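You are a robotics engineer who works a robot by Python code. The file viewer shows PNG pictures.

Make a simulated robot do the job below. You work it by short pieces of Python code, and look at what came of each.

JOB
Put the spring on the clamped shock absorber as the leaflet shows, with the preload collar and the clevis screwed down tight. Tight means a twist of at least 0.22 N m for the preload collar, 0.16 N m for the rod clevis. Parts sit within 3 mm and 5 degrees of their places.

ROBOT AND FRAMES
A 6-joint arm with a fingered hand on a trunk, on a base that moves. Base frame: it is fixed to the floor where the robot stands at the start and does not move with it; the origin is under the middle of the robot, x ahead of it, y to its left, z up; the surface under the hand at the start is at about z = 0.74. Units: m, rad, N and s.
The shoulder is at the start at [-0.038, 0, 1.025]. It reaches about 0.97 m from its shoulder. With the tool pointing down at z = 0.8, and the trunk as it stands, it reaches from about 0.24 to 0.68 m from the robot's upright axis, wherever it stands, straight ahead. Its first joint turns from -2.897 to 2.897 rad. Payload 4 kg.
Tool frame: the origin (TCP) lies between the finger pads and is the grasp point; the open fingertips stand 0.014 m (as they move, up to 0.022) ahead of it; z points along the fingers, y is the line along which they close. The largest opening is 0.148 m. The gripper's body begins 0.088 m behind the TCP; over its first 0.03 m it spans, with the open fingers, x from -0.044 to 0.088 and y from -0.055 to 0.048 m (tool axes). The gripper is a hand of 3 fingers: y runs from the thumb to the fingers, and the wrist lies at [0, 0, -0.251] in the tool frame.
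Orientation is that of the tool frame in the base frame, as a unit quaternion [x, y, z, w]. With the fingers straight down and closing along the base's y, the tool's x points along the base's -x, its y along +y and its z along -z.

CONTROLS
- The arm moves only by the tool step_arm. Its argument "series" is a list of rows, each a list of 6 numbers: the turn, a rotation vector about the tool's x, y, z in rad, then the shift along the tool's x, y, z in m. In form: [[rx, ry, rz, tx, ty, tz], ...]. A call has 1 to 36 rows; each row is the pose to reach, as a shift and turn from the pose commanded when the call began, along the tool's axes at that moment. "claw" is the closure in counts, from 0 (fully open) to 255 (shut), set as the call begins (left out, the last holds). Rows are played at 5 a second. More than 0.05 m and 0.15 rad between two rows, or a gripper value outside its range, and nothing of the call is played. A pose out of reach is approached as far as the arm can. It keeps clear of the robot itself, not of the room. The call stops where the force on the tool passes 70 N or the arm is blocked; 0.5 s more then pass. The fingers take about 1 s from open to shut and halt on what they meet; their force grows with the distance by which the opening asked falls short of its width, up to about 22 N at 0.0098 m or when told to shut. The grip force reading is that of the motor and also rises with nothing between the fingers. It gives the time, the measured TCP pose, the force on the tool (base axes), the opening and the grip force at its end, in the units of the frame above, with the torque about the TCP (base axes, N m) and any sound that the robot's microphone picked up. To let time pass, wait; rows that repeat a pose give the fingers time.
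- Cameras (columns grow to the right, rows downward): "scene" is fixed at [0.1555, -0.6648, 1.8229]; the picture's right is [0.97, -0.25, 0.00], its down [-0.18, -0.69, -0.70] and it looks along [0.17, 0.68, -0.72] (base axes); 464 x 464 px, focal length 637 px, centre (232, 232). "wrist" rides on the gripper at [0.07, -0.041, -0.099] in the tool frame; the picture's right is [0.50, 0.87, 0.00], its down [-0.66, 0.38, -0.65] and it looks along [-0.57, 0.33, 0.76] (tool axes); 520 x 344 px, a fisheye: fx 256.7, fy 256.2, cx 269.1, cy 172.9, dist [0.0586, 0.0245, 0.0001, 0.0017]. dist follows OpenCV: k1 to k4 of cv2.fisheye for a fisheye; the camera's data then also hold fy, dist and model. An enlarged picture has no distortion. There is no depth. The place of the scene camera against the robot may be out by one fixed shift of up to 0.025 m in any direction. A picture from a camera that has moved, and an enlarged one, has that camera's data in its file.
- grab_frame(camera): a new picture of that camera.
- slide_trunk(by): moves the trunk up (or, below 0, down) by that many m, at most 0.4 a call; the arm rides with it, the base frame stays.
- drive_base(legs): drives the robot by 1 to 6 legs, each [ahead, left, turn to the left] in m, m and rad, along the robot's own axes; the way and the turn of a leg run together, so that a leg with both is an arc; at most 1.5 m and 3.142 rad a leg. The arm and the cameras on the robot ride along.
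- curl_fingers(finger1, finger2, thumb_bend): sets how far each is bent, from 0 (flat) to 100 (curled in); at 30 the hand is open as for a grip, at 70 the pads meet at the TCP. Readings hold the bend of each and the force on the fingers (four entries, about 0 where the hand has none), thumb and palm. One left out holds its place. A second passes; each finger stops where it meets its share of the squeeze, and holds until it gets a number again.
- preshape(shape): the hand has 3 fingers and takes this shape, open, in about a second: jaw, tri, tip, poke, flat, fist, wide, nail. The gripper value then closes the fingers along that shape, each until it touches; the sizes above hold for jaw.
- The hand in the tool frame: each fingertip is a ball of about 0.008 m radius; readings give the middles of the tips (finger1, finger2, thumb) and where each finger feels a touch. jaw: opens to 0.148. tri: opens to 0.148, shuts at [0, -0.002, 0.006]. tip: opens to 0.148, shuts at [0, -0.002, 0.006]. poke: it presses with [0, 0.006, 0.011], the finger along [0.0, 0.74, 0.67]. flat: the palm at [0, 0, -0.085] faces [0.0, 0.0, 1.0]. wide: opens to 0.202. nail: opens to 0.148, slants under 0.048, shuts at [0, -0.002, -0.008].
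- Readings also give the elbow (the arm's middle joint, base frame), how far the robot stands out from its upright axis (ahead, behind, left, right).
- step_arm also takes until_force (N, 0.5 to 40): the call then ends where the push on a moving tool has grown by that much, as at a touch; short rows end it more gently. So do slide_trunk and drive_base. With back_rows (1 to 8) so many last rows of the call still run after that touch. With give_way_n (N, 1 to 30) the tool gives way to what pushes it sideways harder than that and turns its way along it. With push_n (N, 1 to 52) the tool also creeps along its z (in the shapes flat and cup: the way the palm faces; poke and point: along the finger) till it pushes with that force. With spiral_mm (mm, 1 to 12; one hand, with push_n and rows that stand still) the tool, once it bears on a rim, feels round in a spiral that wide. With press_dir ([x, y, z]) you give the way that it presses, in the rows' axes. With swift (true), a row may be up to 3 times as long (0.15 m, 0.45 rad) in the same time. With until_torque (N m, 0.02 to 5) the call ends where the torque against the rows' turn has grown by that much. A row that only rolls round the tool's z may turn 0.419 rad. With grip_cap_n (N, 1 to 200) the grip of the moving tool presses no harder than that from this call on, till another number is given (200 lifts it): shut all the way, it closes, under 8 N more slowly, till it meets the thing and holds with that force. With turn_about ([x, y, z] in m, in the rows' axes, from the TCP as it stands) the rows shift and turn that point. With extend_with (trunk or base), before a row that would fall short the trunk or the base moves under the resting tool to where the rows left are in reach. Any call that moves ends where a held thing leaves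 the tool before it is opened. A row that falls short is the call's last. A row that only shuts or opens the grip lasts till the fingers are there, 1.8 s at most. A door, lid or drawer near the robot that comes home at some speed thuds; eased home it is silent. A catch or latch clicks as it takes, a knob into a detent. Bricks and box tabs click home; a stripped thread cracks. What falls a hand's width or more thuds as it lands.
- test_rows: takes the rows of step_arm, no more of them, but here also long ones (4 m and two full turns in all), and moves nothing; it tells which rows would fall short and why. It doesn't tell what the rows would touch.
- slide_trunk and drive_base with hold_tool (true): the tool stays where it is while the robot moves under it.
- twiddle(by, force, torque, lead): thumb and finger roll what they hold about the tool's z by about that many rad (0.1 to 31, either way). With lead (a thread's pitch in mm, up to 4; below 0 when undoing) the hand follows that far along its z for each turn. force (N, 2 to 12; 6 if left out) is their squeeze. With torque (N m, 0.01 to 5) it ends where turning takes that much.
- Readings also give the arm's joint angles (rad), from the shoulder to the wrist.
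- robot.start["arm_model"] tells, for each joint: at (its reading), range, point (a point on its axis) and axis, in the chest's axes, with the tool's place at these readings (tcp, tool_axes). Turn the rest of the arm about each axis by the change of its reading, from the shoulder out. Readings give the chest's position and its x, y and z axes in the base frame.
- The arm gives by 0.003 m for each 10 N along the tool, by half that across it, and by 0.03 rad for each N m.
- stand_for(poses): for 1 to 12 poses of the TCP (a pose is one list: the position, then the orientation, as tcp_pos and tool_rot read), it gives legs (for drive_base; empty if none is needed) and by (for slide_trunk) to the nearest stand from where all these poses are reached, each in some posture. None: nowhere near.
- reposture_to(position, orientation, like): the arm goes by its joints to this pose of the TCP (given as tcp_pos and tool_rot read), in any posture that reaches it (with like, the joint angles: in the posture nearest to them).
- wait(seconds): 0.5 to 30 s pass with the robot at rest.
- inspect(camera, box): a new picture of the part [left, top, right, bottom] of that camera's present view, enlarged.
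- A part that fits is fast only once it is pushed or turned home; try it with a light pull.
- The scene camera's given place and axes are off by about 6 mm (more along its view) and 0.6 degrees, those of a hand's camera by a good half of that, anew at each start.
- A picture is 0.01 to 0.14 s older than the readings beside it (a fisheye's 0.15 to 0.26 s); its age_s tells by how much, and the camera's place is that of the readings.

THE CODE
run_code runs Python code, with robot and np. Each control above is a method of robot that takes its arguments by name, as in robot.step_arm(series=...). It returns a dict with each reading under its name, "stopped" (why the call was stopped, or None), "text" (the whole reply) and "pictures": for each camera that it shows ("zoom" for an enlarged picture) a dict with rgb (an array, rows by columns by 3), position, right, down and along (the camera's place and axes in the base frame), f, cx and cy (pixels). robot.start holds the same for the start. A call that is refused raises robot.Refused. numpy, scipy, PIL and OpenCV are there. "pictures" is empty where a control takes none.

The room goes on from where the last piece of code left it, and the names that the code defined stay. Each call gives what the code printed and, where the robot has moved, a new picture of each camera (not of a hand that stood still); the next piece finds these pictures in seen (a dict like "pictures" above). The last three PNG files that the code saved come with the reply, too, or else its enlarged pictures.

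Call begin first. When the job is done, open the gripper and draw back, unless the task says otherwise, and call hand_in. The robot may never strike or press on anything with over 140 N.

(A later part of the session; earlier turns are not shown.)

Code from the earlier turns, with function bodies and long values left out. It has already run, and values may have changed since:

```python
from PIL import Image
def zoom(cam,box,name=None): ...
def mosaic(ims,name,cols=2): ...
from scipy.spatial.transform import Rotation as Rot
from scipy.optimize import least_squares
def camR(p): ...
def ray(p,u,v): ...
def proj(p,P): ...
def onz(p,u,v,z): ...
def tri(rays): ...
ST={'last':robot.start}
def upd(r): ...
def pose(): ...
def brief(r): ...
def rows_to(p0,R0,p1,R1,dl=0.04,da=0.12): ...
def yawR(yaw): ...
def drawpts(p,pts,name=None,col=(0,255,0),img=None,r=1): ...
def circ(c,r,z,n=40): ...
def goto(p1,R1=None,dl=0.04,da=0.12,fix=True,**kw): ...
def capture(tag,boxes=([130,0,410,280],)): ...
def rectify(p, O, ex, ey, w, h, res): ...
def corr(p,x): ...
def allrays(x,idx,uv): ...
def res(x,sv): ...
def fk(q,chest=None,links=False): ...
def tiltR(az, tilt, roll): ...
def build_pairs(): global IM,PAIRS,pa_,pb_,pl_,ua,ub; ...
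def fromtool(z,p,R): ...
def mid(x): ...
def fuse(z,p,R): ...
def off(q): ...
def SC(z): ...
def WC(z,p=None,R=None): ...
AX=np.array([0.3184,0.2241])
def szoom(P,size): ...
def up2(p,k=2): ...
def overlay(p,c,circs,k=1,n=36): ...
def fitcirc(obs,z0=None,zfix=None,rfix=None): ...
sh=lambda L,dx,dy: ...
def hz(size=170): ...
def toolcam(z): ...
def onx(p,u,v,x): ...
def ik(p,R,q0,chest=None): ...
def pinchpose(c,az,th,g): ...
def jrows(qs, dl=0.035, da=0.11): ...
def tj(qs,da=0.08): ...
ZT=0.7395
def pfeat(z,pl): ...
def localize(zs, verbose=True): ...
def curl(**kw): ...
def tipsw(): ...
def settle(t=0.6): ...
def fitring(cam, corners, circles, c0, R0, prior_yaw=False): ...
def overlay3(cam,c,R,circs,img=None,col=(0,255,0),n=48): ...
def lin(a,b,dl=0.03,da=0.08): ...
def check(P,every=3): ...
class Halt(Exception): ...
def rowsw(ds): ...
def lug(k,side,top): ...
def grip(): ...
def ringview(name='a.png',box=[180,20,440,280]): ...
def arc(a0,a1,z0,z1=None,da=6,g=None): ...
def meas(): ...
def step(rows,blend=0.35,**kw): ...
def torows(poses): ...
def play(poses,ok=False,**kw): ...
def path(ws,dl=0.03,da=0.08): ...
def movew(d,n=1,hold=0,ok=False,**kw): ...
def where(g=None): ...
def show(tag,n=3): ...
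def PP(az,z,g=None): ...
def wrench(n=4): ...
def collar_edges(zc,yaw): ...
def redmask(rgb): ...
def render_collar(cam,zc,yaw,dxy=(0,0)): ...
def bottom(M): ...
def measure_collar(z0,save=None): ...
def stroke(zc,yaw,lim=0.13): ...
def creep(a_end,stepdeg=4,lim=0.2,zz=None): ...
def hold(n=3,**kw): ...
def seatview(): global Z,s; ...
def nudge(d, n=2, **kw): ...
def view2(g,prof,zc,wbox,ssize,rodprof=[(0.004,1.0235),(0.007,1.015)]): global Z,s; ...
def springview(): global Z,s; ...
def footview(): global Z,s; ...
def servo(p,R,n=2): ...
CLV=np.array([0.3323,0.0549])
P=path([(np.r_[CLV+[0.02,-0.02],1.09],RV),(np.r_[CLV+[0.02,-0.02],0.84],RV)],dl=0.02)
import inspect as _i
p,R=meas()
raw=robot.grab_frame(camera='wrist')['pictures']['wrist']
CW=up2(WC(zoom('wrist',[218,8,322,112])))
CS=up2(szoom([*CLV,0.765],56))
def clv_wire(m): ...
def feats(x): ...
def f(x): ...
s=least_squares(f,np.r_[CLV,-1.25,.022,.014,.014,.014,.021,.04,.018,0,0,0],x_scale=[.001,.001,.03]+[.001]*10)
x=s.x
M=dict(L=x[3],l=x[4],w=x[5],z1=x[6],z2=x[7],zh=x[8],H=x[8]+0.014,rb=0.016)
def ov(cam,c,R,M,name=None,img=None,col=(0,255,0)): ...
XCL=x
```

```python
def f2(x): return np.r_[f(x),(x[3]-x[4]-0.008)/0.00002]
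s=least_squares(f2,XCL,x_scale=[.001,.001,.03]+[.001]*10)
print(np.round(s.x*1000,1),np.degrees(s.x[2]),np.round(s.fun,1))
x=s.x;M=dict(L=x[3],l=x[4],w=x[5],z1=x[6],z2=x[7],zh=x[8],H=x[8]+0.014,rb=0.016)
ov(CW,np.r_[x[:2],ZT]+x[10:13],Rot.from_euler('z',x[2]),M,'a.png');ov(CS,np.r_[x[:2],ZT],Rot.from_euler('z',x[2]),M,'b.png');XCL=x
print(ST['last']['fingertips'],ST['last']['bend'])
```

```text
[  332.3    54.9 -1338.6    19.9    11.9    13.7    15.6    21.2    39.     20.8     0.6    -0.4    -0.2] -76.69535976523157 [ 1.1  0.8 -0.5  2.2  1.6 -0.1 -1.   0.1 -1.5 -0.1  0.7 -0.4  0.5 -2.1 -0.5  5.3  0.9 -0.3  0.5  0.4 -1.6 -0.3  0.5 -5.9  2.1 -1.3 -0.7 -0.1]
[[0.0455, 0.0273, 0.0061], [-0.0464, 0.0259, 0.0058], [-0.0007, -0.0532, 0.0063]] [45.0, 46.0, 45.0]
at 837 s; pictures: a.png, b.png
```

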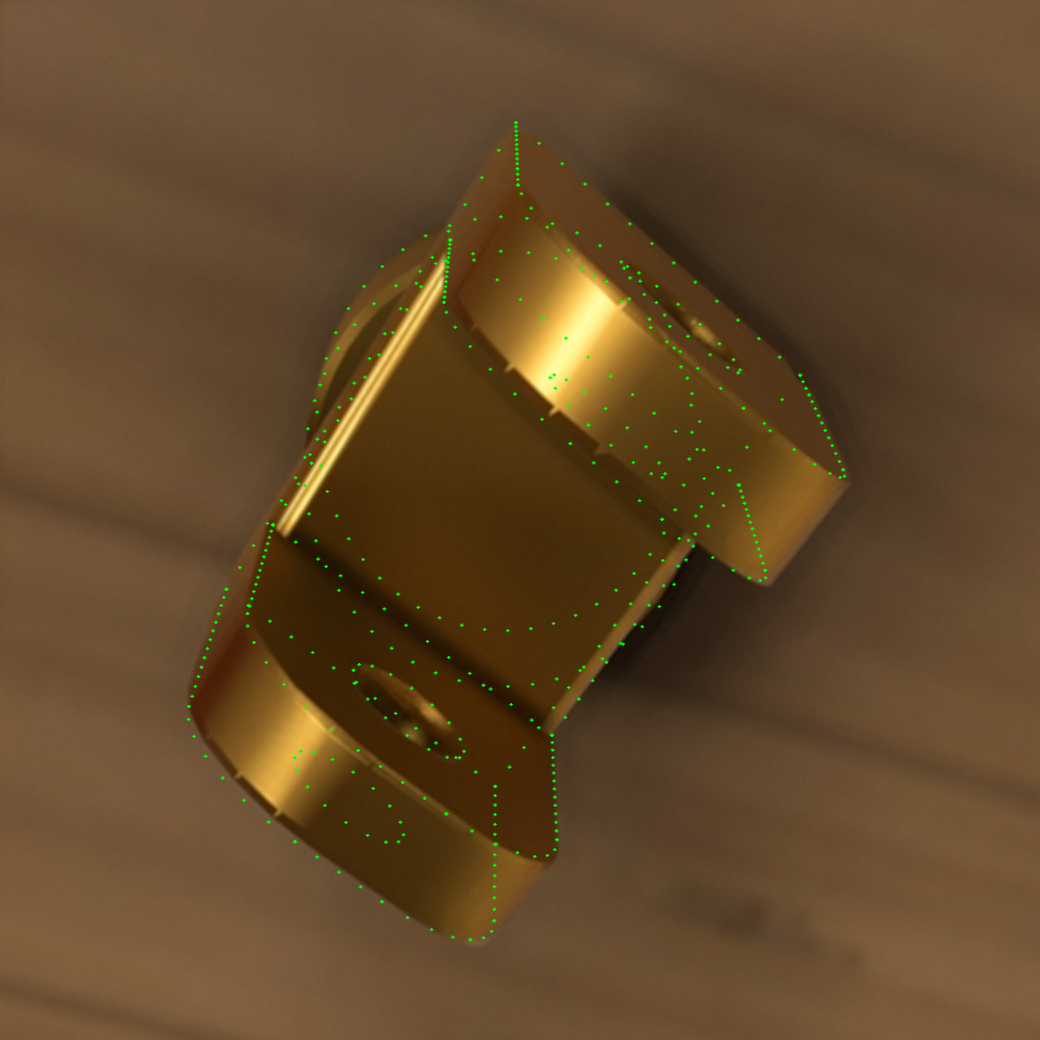

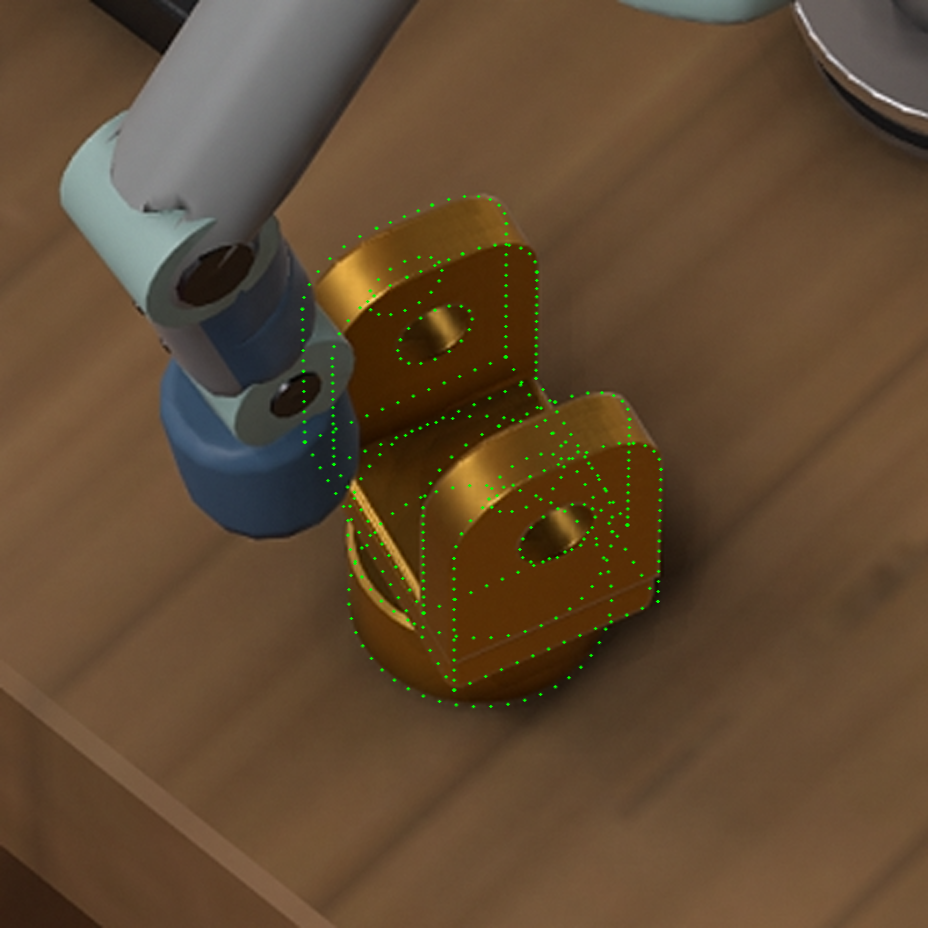

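```python
M=dict(L=0.020,l=0.012,w=0.014,z1=0.015,z2=0.021,zh=0.0385,H=0.0525,rb=0.016)
CLV=np.array([0.3326,0.0549]);PSI=np.radians(-76.7)
RG=yawR(PSI); ey=np.array([-np.sin(PSI),np.cos(PSI),0]); print(RG.apply([0,1,0]),ey)
pg=np.r_[CLV,ZT+0.025]-0.006*ey
P=path([(np.r_[pg[:2],0.83],RG),(pg,RG)],dl=0.012)
check(P,1)
print(robot.test_rows(series=torows(P))['text'])
import types
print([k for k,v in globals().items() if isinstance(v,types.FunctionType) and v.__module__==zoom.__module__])
```

```text
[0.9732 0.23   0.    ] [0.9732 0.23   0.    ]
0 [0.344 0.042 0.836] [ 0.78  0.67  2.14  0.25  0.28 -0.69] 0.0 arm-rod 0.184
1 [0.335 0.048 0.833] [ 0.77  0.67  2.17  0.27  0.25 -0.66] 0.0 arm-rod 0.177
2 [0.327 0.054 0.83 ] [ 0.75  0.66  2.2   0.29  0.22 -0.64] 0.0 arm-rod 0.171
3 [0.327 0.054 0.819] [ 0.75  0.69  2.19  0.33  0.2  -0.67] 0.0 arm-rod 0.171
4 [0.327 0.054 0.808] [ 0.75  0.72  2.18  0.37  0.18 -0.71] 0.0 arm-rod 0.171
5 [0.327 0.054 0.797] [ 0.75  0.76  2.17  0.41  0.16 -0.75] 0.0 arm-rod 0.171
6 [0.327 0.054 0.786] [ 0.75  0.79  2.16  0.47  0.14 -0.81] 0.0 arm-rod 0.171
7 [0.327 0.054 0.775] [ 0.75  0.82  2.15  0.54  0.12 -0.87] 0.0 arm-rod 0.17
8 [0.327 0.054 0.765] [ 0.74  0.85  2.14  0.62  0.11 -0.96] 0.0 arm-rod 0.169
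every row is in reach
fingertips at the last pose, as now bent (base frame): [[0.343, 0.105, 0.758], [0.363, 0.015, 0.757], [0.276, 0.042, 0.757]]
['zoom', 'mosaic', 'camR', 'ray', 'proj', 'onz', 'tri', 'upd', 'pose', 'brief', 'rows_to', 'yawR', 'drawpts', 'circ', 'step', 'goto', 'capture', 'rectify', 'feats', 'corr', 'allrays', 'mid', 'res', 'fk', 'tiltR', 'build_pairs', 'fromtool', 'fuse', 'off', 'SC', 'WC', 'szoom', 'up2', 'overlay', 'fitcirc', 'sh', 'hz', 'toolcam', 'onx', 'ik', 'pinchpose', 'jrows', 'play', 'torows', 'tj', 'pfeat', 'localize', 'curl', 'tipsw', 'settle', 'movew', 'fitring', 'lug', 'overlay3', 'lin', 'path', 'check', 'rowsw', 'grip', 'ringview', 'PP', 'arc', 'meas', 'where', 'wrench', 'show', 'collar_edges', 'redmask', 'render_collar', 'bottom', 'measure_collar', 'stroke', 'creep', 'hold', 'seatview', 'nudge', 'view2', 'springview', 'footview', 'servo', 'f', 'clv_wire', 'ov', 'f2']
at 837 s; pictures: scene, wrist
```

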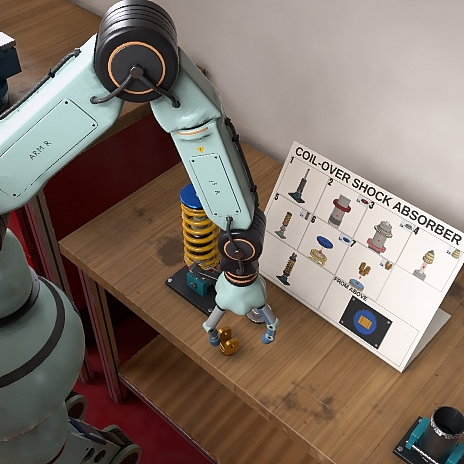

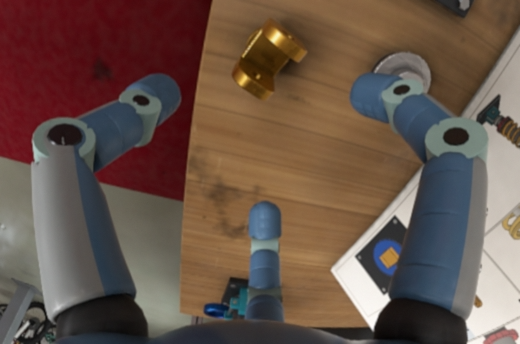

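```python
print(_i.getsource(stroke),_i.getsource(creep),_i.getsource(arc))
play(P[:3],claw=125); hold(2)
r=play(path([(pg,RG)],dl=0.008),until_force=6)
print(servo(pg,RG,2)); grip()
def clview(c,R,wbox=None,ssize=60):
    global CW,CS
    raw=robot.grab_frame(camera='wrist')['pictures']['wrist']
    u,v=proj(WC(raw),c+R.apply([0,0,0.022]))[0]
    h=75
    u=np.clip(u,h,520-h);v=np.clip(v,h,344-h)
    CW=up2(WC(zoom('wrist',wbox or [u-h,v-h,u+h,v+h]))); CS=up2(szoom(c+R.apply([0,0,0.02]),ssize))
    a=ov(CW,c,R,M);b=ov(CS,c,R,M)
    return a,b
a,b=clview(np.r_[CLV,ZT],Rot.from_euler('z',PSI),ssize=80)
drawpts(CW,tipsw(),'a.png',col=(255,0,0),img=a,r=3);drawpts(CS,tipsw(),'b.png',col=(255,0,0),img=b,r=3);
```

```text
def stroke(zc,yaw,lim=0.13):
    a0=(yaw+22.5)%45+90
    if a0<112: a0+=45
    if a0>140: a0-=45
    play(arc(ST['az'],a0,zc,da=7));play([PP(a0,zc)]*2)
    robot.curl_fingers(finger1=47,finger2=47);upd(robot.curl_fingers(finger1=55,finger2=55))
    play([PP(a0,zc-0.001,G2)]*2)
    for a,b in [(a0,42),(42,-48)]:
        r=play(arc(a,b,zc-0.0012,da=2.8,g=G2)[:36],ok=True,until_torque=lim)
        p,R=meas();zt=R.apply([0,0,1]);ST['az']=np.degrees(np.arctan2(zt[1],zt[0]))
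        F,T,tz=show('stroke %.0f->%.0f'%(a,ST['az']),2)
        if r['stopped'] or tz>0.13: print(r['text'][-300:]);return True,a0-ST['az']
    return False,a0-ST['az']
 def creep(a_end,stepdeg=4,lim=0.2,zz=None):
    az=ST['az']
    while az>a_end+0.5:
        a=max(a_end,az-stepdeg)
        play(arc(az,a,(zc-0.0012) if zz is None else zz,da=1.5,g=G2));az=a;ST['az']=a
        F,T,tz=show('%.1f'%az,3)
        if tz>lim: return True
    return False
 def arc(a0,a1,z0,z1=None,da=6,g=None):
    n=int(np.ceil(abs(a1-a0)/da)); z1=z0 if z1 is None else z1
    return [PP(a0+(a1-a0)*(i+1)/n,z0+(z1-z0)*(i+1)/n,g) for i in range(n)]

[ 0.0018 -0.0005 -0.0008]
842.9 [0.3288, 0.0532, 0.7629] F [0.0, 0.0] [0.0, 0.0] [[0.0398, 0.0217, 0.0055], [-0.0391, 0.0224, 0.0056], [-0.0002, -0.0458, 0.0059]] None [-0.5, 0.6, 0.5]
at 843 s; pictures: scene, wrist, a.png, b.png
```

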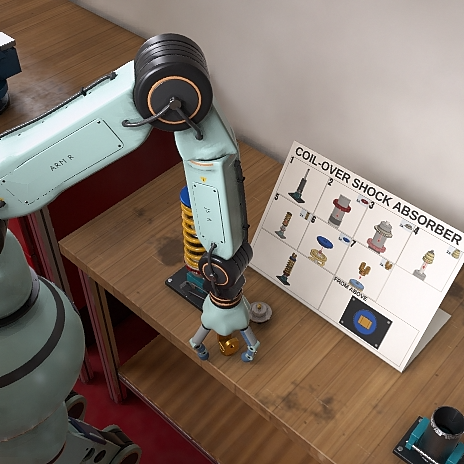

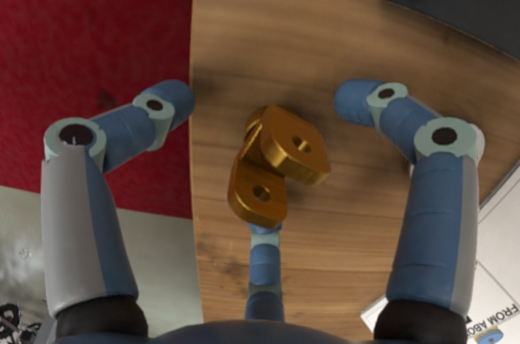

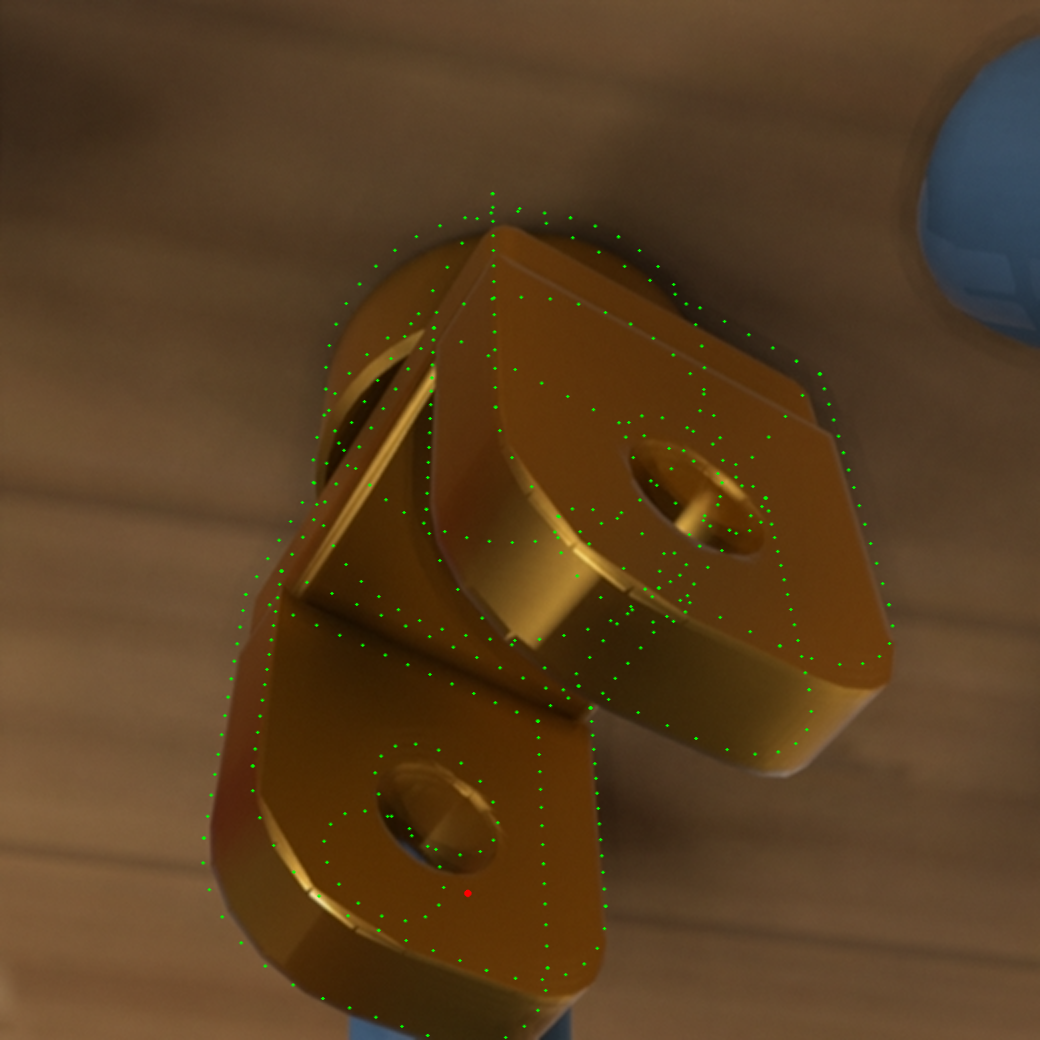

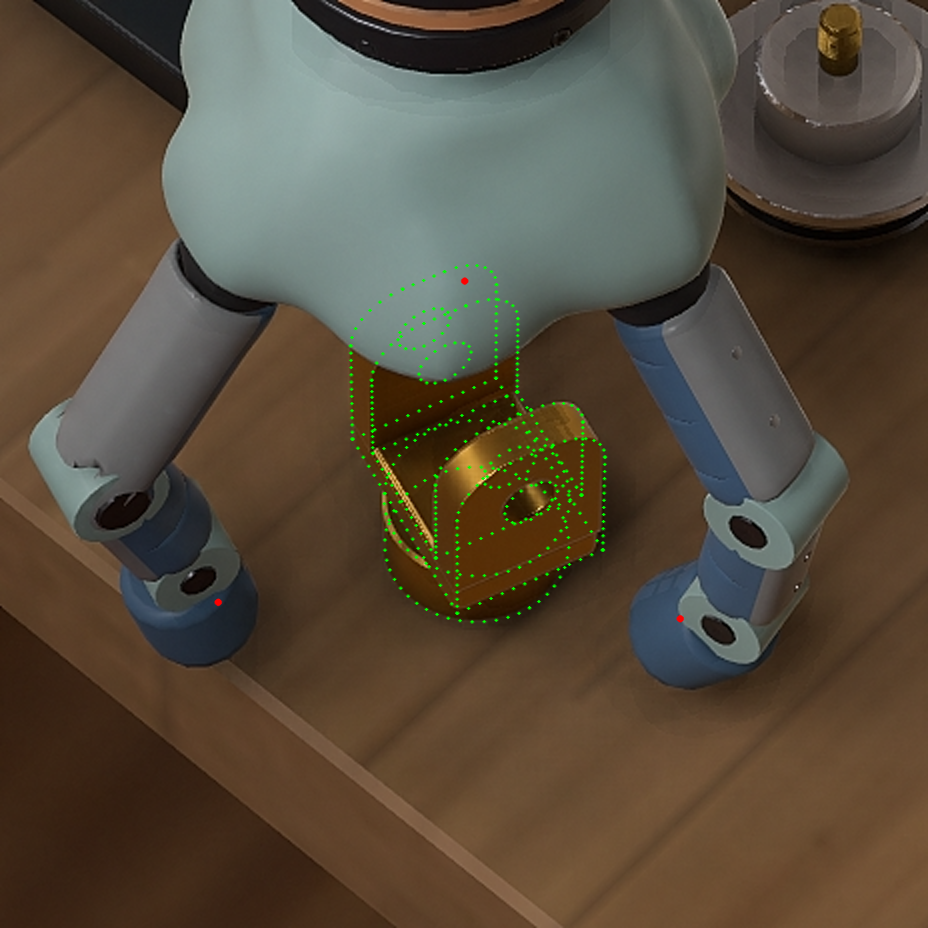

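```python
ZE=0.0205
def clfit(cam,F,c0,R0,free_tilt=False,wt=200):
    def fn(x):
        R=Rot.from_rotvec(x[3:])*R0;c=c0+x[:3];o=[]
        for uv,X in F:o+=list(proj(cam,c+R.apply(X))[0]-uv)
        return np.r_[o,x[3:5]*(0.01 if free_tilt else 1000)]
    s=least_squares(fn,np.zeros(6),x_scale=[.001]*3+[.03]*3)
    return c0+s.x[:3],Rot.from_rotvec(s.x[3:])*R0,np.round(s.fun,1)
L,l,w,z1,z2,zh=[M[k] for k in 'L l w z1 z2 zh'.split()]
F=[((696,498),(-L,0,zh)),((440,817),(l,0,zh)),((286,592),(l,-w,z2)),((588,717),(l,w,z2)),((497,254),(-L,-w,ZE)),((834,437),(-L,w,ZE))]
for ft in (False,True):
    c,R,e=clfit(CW,F,np.r_[CLV,ZT],Rot.from_euler('z',PSI),ft)
    p,Rt=pose()
    print(c,np.degrees(R.as_euler('xyz')),e,'in tool',Rt.inv().apply(c-p))
c,R,e=clfit(CW,F,np.r_[CLV,ZT],Rot.from_euler('z',PSI))
ov(CW,c,R,M,'a.png'); print(pose()[0],meas()[0],fk(ST['last']['joint angles'])[0],ST['cmd'][0],np.degrees((pose()[1]*RG.inv()).as_rotvec()))
```

```text
[0.334  0.0538 0.7395] [ -0.0526   0.0496 -76.9103] [ 0.6 -0.4 -0.2 -1.6 -0.6 -3.4  3.   6.7  0.1  0.7 -2.7 -1.4  0.6  1.1] in tool [-0.0007  0.0051  0.0234]
[0.3336 0.0539 0.7396] [ -0.5017   0.4217 -76.8884] [ 1.4  1.9  0.3 -1.2 -1.3 -3.8  2.8  4.6 -0.5  0.9 -2.6 -2.4  0.   0. ] in tool [-0.0005  0.0049  0.0233]
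[0.3288 0.0532 0.7629] [0.3285 0.053  0.7637] [0.3281 0.0528 0.7649] [0.3274 0.0533 0.7642] [0.161  0.0188 0.025 ]
at 843 s; pictures: a.png
```

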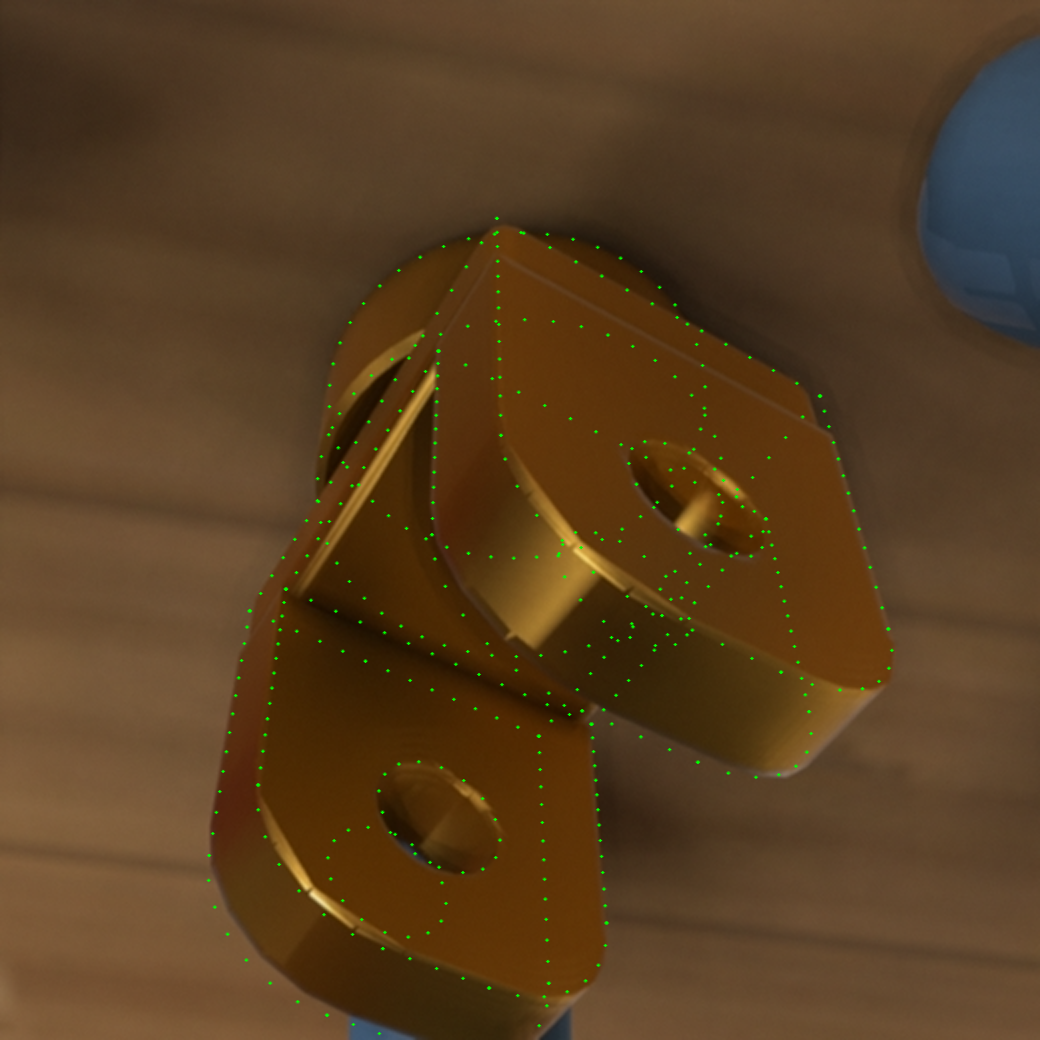

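```python
nudge(RG.apply([-0.0006,-0.0024,0.0]))
hold(3,claw=160,grip_cap_n=7); grip()
hold(3,claw=185); grip()
hold(3,claw=205); grip(); print(ST['last']['text'])
```

```text
845.0 [0.3259, 0.0537, 0.7635] F [0.1, 0.0] [0.0, 0.0] [[0.0305, 0.0174, 0.006], [-0.0307, 0.0171, 0.0061], [0.0, -0.0358, 0.0061]] None [-0.12, 0.24, -0.05]
846.9 [0.3256, 0.0537, 0.764] F [2.5, 2.2] [0.0, 0.1] [[0.0259, 0.0146, 0.0075], [-0.0262, 0.0148, 0.0064], [-0.0009, -0.0278, 0.0067]] [[0.0204, 0.0152, 0.0079], [-0.0204, 0.0149, 0.0067], None] [-0.05, 0.03, 0.16]
848.5 [0.3259, 0.0537, 0.7633] F [6.1, 6.2] [0.5, 0.1] [[0.0261, 0.0111, 0.0063], [-0.0259, 0.0118, 0.0053], [0.0005, -0.0192, 0.0037]] [[0.0197, 0.0105, 0.0056], [-0.0196, 0.0111, 0.0051], [-0.0009, -0.0116, 0.0041]] [-0.08, 0.04, 0.23]
time_s: 848.5
tcp_pos: [0.3259, 0.0537, 0.7633]
tool_rot: [0.62, 0.784, 0.0, -0.001]
ft_force: [0.1, 0.3, -0.6]
mean force: [-0.08, 0.04, 0.23]
ft_torque: [0.01, -0.02, 0.01]
grip_width: 0.0364
grasp_force: 7.3
shape: jaw
bend: [59.0, 59.0, 62.0]
finger forces: [6.1, 6.2, 0.1, 0.0, 0.5, 0.1]
fingertips: [[0.0261, 0.0111, 0.0063], [-0.0259, 0.0118, 0.0053], [0.0005, -0.0192, 0.0037]]
touch: [[0.0197, 0.0105, 0.0056], [-0.0196, 0.0111, 0.0051], [-0.0009, -0.0116, 0.0041]]
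joint angles: [0.749, 0.846, 0.0, 2.142, 0.653, 0.108, -0.998]
elbow: [0.2586, 0.083, 1.3567]
joints allow a turn about the tool's z of: [4.014, -2.094]
trunk travel left (down, up): [-0.304, 0.013]
robot x, y, heading: [-0.0509, 0.1099, 0.636]
stands out: [0.329, 0.26, 0.334, 0.338]
chest position: [-0.082, 0.0864, 1.1602]
chest axes: [[0.8023, 0.5897, -0.0924], [-0.5923, 0.8057, 0.0], [0.0745, 0.0547, 0.9957]]
at 849 s; pictures: scene, wrist
```

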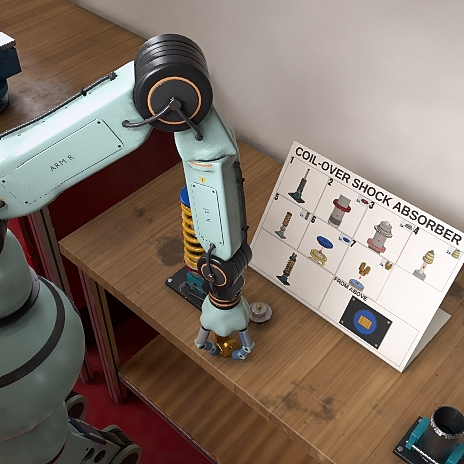

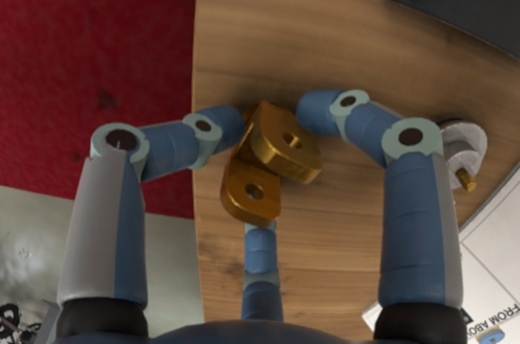

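```python
hold(4,claw=216,grip_cap_n=10); grip()
p,Rt=pose(); GC=np.array([0,0.0035,0.024]); RC=RG.inv()*Rot.from_euler('z',PSI)
a,b=clview(p+Rt.apply(GC),Rt*RC,ssize=70);Image.fromarray(a).save('a.png');Image.fromarray(b).save('b.png')
```

```text
849.5 [0.3259, 0.0537, 0.7633] F [8.6, 8.8] [2.6, 0.0] [[0.025, 0.0105, 0.0047], [-0.0267, 0.0091, 0.0051], [-0.0001, -0.0197, 0.0029]] [[0.0197, 0.01, 0.0047], [-0.0196, 0.0101, 0.0048], [-0.0001, -0.0135, 0.0025]] [0.05, 0.11, -0.27]
at 850 s; pictures: scene, wrist, a.png, b.png
```

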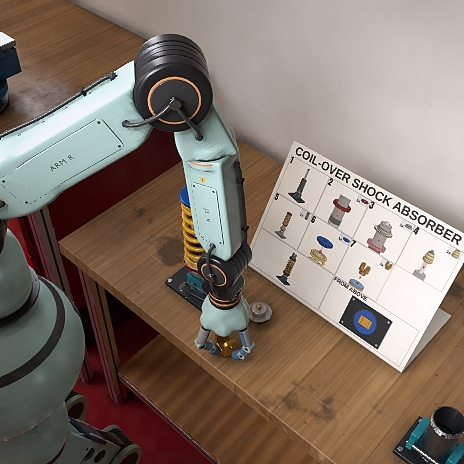

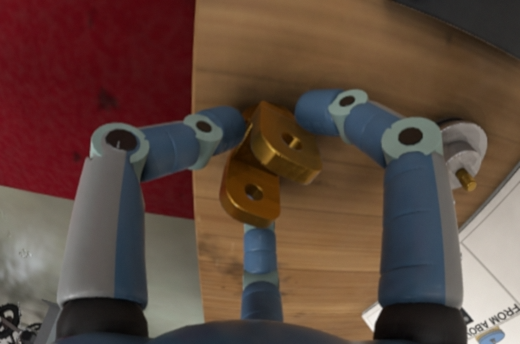

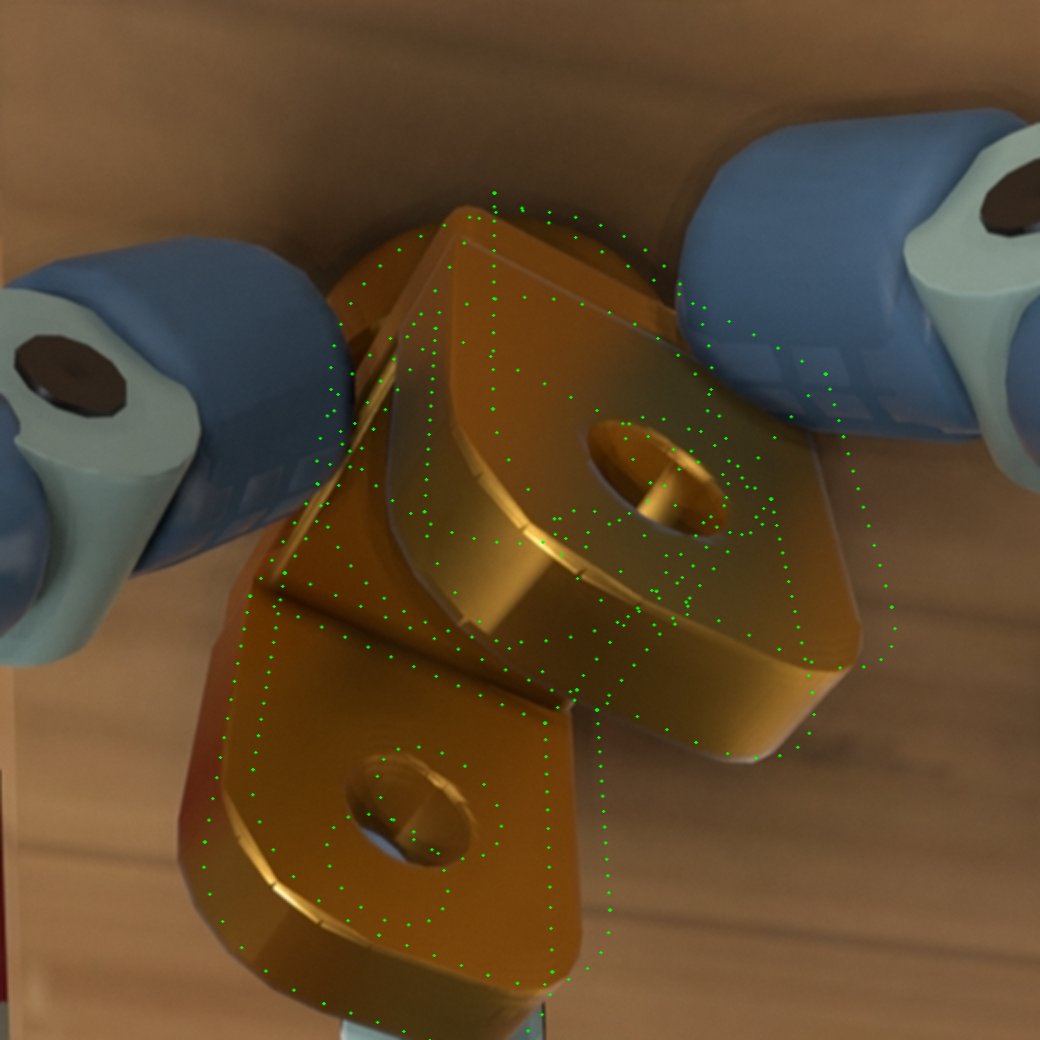

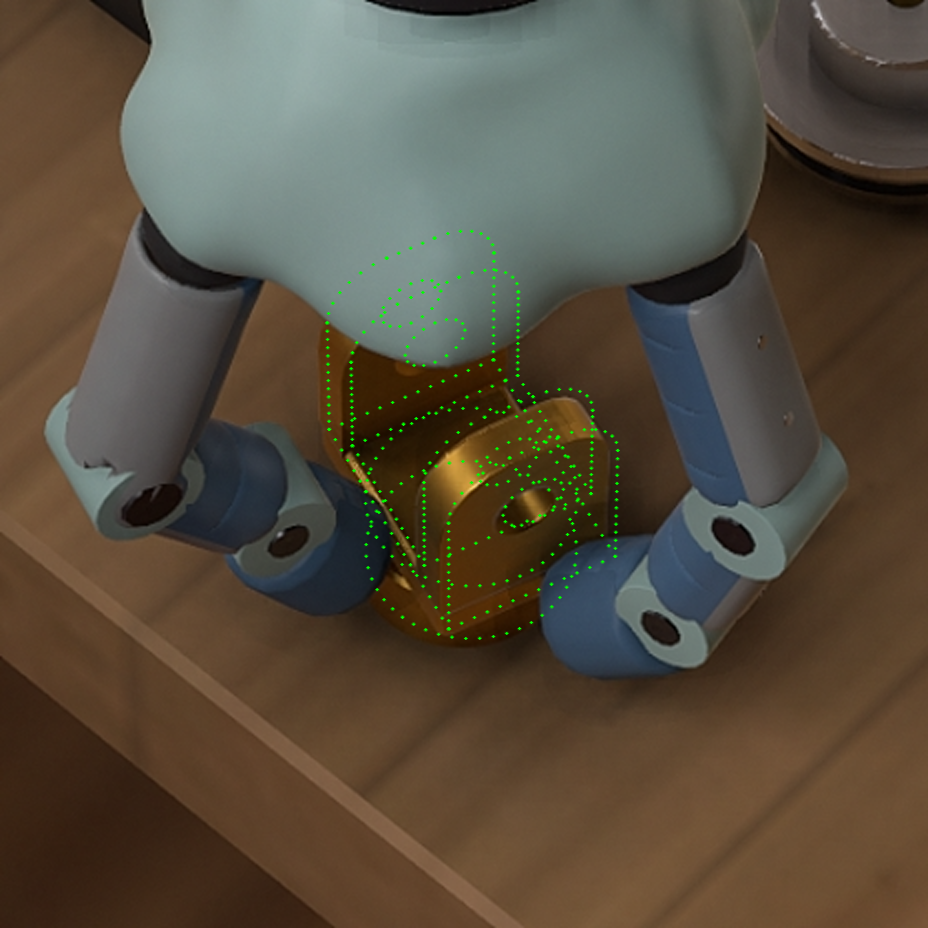

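```python
F0=wrench(2)[0]
movew([0,0,0.012],3,hold=1); grip()
movew([0,0,0.02],3,hold=3); grip()
print(F0,wrench(3)[0]); grip()
p,Rt=pose(); GC=np.array([0,0.0015,0.024])
a,b=clview(p+Rt.apply(GC),Rt*RC,ssize=70);Image.fromarray(CW['rgb']).save('a.png');Image.fromarray(a).save('c.png');Image.fromarray(b).save('b.png')
```

```text
851.6 [0.3234, 0.0537, 0.7759] F [9.7, 9.6] [2.0, 0.0] [[0.0255, 0.0108, 0.006], [-0.0248, 0.0112, 0.0049], [-0.0001, -0.0197, 0.0029]] [[0.0203, 0.0105, 0.0063], [-0.0198, 0.0108, 0.0051], [-0.0008, -0.0124, 0.0033]] [-0.5, 0.1, 0.2]
853.2 [0.3265, 0.0525, 0.7959] F [10.3, 10.4] [1.8, 0.1] [[0.0255, 0.0108, 0.006], [-0.0257, 0.0094, 0.0051], [-0.0001, -0.0197, 0.0029]] [[0.0203, 0.0106, 0.0055], [-0.0204, 0.0106, 0.0051], [0.0004, -0.0119, 0.0028]] [0.16, -0.04, -0.8]
[-0.085  0.02  -0.06 ] [ 0.18   -0.0333 -0.7233]
854.7 [0.3265, 0.0526, 0.7959] F [10.3, 10.3] [1.7, 0.0] [[0.0255, 0.0108, 0.006], [-0.0246, 0.0119, 0.005], [-0.0001, -0.0197, 0.0029]] [[0.0203, 0.0102, 0.0054], [-0.0199, 0.0102, 0.005], [-0.0001, -0.0113, 0.0026]] [0.09, -0.23, -0.58]
at 855 s; pictures: scene, wrist, a.png, c.png, b.png
```

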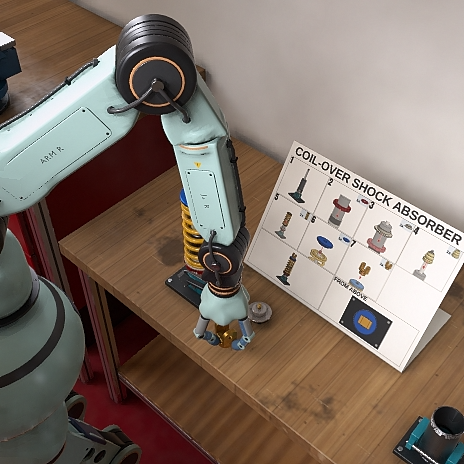

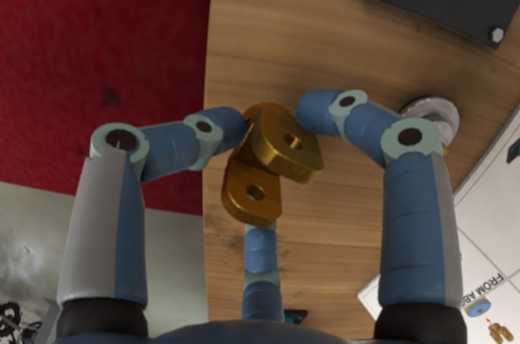

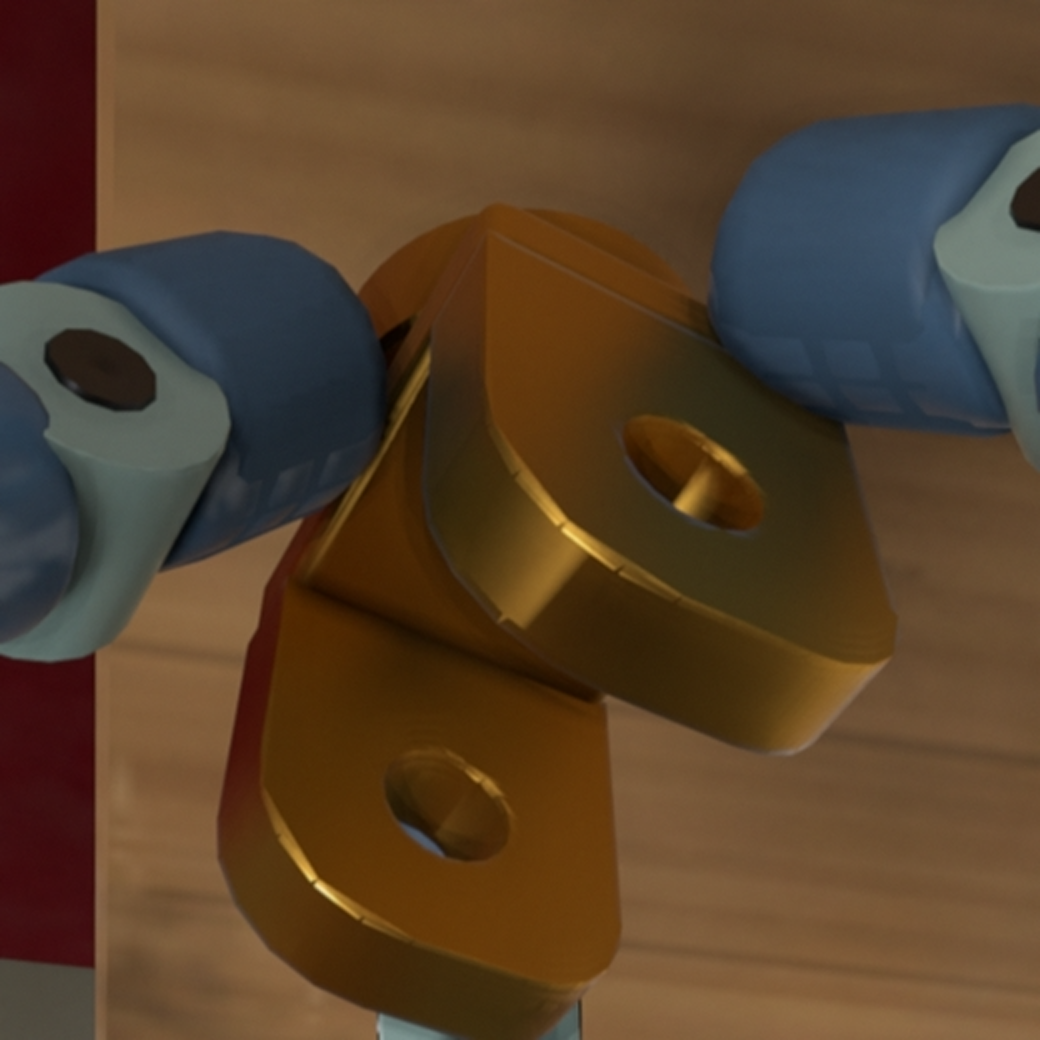

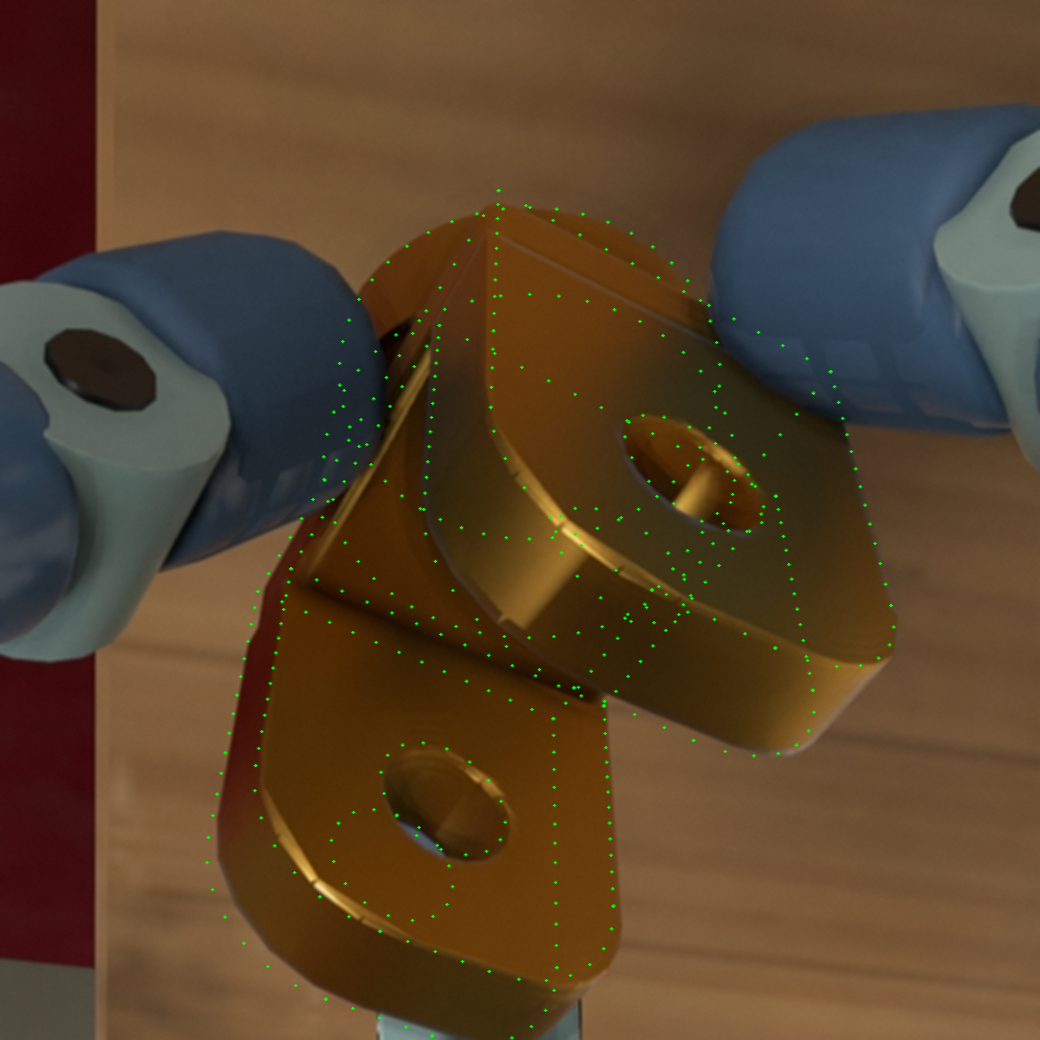

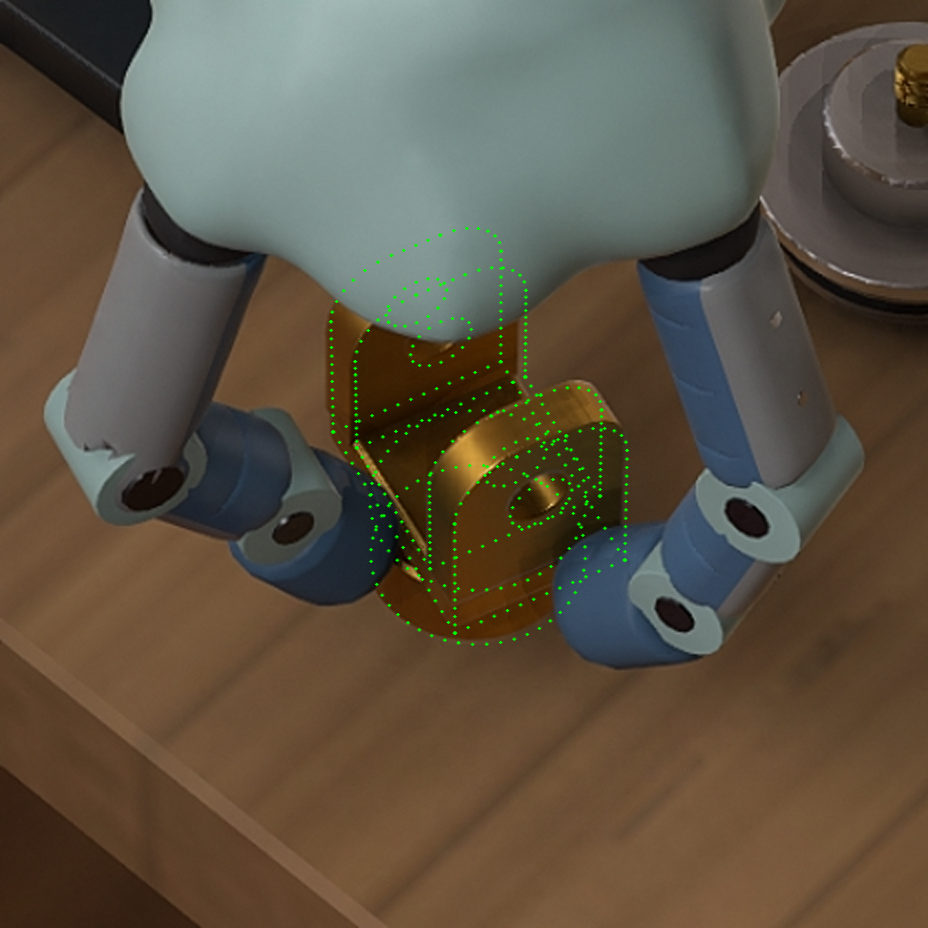

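```python
F=[((693,473),(-L,0,zh)),((448,804),(l,0,zh)),((293,582),(l,-w,z2)),((605,702),(l,w,z2)),((489,231),(-L,-w,ZE))]
p,Rt=pose()
for ft in (False,True):
    c,R,e=clfit(CW,F,p+Rt.apply(GC),Rt*RC,ft)
    print(np.degrees(R.as_euler('xyz')),e,'in tool',Rt.inv().apply(c-p))
RAW0=robot.inspect(camera='wrist',box=[190,80,350,240])['pictures']['zoom']['rgb']
p0,_=ST['cmd']
AXT=np.array([0.3186,0.2247])
pa=np.r_[AXT,1.0235+0.025]-RG.apply(GC)
print(pa)
P=path([(np.r_[p0[:2],1.085],RG),(np.r_[pa[:2],1.085],RG)],dl=0.016)
check(P,4); play(P); hold(2); grip()
RAW1=robot.inspect(camera='wrist',box=[190,80,350,240])['pictures']['zoom']['rgb']
Image.fromarray(np.hstack([RAW0,RAW1])).save('a.png')
```

```text
[ -0.0902   0.1295 -75.3948] [-2.6  0.5  0.  -1.1 -0.6 -5.5  4.   5.7  0.2  0.6 -1.   1.7] in tool [-0.0001  0.0016  0.0237]
[ -1.2139  -0.1798 -75.5084] [ 0.4  0.2  2.6 -1.2 -2.7 -4.   1.3  3.  -1.5  1.8 -0.   0. ] in tool [-0.0004  0.0011  0.0239]
[0.3171 0.2244 1.0725]
0 [0.325 0.053 0.811] [ 0.75  0.72  2.19  0.37  0.18 -0.72] 0.0 arm-rod 0.172
4 [0.325 0.053 0.872] [ 0.76  0.55  2.22  0.22  0.31 -0.57] 0.0 arm-rod 0.172
8 [0.325 0.053 0.933] [ 0.77  0.39  2.22  0.15  0.46 -0.5 ] 0.0 arm-rod 0.178
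12 [0.325 0.053 0.994] [ 0.78  0.25  2.2   0.11  0.63 -0.47] 0.0 arm-rod 0.204
16 [0.325 0.053 1.055] [ 0.79  0.13  2.14  0.09  0.81 -0.45] 0.0 arm-rod 0.242
20 [0.324 0.084 1.085] [ 0.72  0.07  2.11  0.08  0.89 -0.36] 0.0 arm-rod 0.245
24 [0.321 0.146 1.085] [ 0.55  0.06  2.11  0.06  0.89 -0.18] 0.0 arm-rod 0.216
28 [0.318 0.209 1.085] [ 0.38  0.07  2.09  0.04  0.9  -0.  ] 0.0 arm-rod 0.202
29 [0.317 0.224 1.085] [0.34 0.08 2.07 0.04 0.9  0.04] 0.0 arm-rod 0.201
861.7 [0.3185, 0.2245, 1.0833] F [10.7, 10.7] [1.0, 0.0] [[0.0255, 0.0108, 0.006], [-0.0246, 0.0119, 0.005], [0.0002, -0.0189, 0.0038]] [[0.0198, 0.011, 0.0065], [-0.02, 0.011, 0.0051], [0.0005, -0.0125, 0.0045]] [-0.2, 0.18, -1.0]
at 862 s; pictures: scene, wrist, a.png
```

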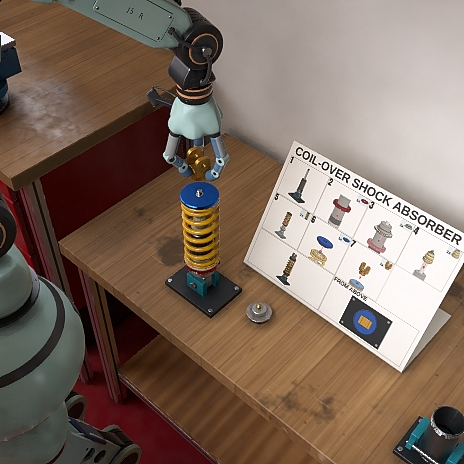

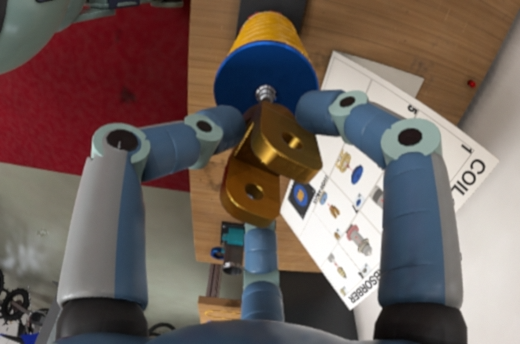

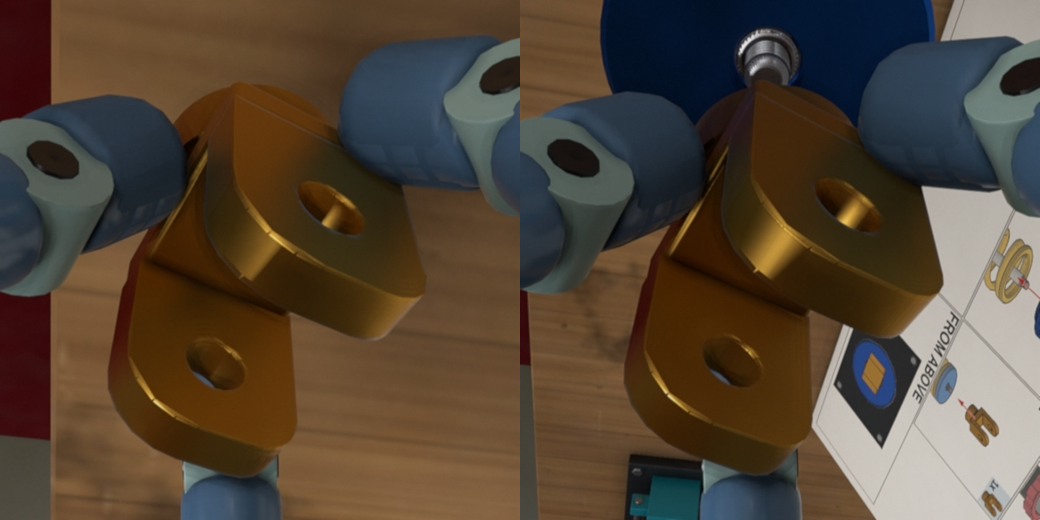

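```python
hold(4,claw=228,grip_cap_n=11); grip()
GC=np.array([-0.0002,0.0013,0.0238]); RC=RG.inv()*Rot.from_euler('z',np.radians(-75.5))
pa=np.r_[AXT,1.0235+0.005]-RG.apply(GC)
play(path([(pa,RG)],dl=0.006),until_force=5); print(servo(pa,RG,2)); grip()
def topview(ssize=56):
    global CW,CS
    p,Rt=meas();c=p+Rt.apply(GC);R=Rt*RC
    CW=up2(WC(zoom('wrist',[165,30,365,230]))); CS=up2(szoom([*AX,1.03],ssize))
    out=[]
    for cam in (CW,CS):
        im=ov(cam,c,R,M)
        overlay3(cam,np.r_[AX,0],Rot.identity(),[(0.005,1.0225),(0.007,1.016),(0.032,1.016)],img=im,col=(255,255,0),n=48)
        out.append(im)
    return out
a,b=topview(); Image.fromarray(a).save('a.png');Image.fromarray(b).save('b.png');Image.fromarray(CS['rgb']).save('c.png')
```

```text
862.7 [0.3185, 0.2245, 1.0833] F [11.3, 11.3] [2.0, 0.1] [[0.0248, 0.0114, 0.0057], [-0.0246, 0.0119, 0.005], [0.0002, -0.0189, 0.0038]] [[0.0197, 0.0114, 0.005], [-0.0202, 0.0113, 0.0044], [-0.0004, -0.0121, 0.0039]] [0.09, 0.03, -0.72]
[ 0.0001 -0.0004  0.0002]
865.6 [0.3175, 0.2245, 1.052] F [11.6, 11.6] [1.9, 0.0] [[0.0248, 0.0114, 0.0057], [-0.0246, 0.0119, 0.005], [0.0002, -0.0189, 0.0038]] [[0.0203, 0.0112, 0.0054], [-0.0196, 0.0111, 0.0049], [0.0005, -0.0117, 0.0029]] [-0.1, -0.5, -0.9]
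at 866 s; pictures: scene, wrist, a.png, b.png, c.png
```

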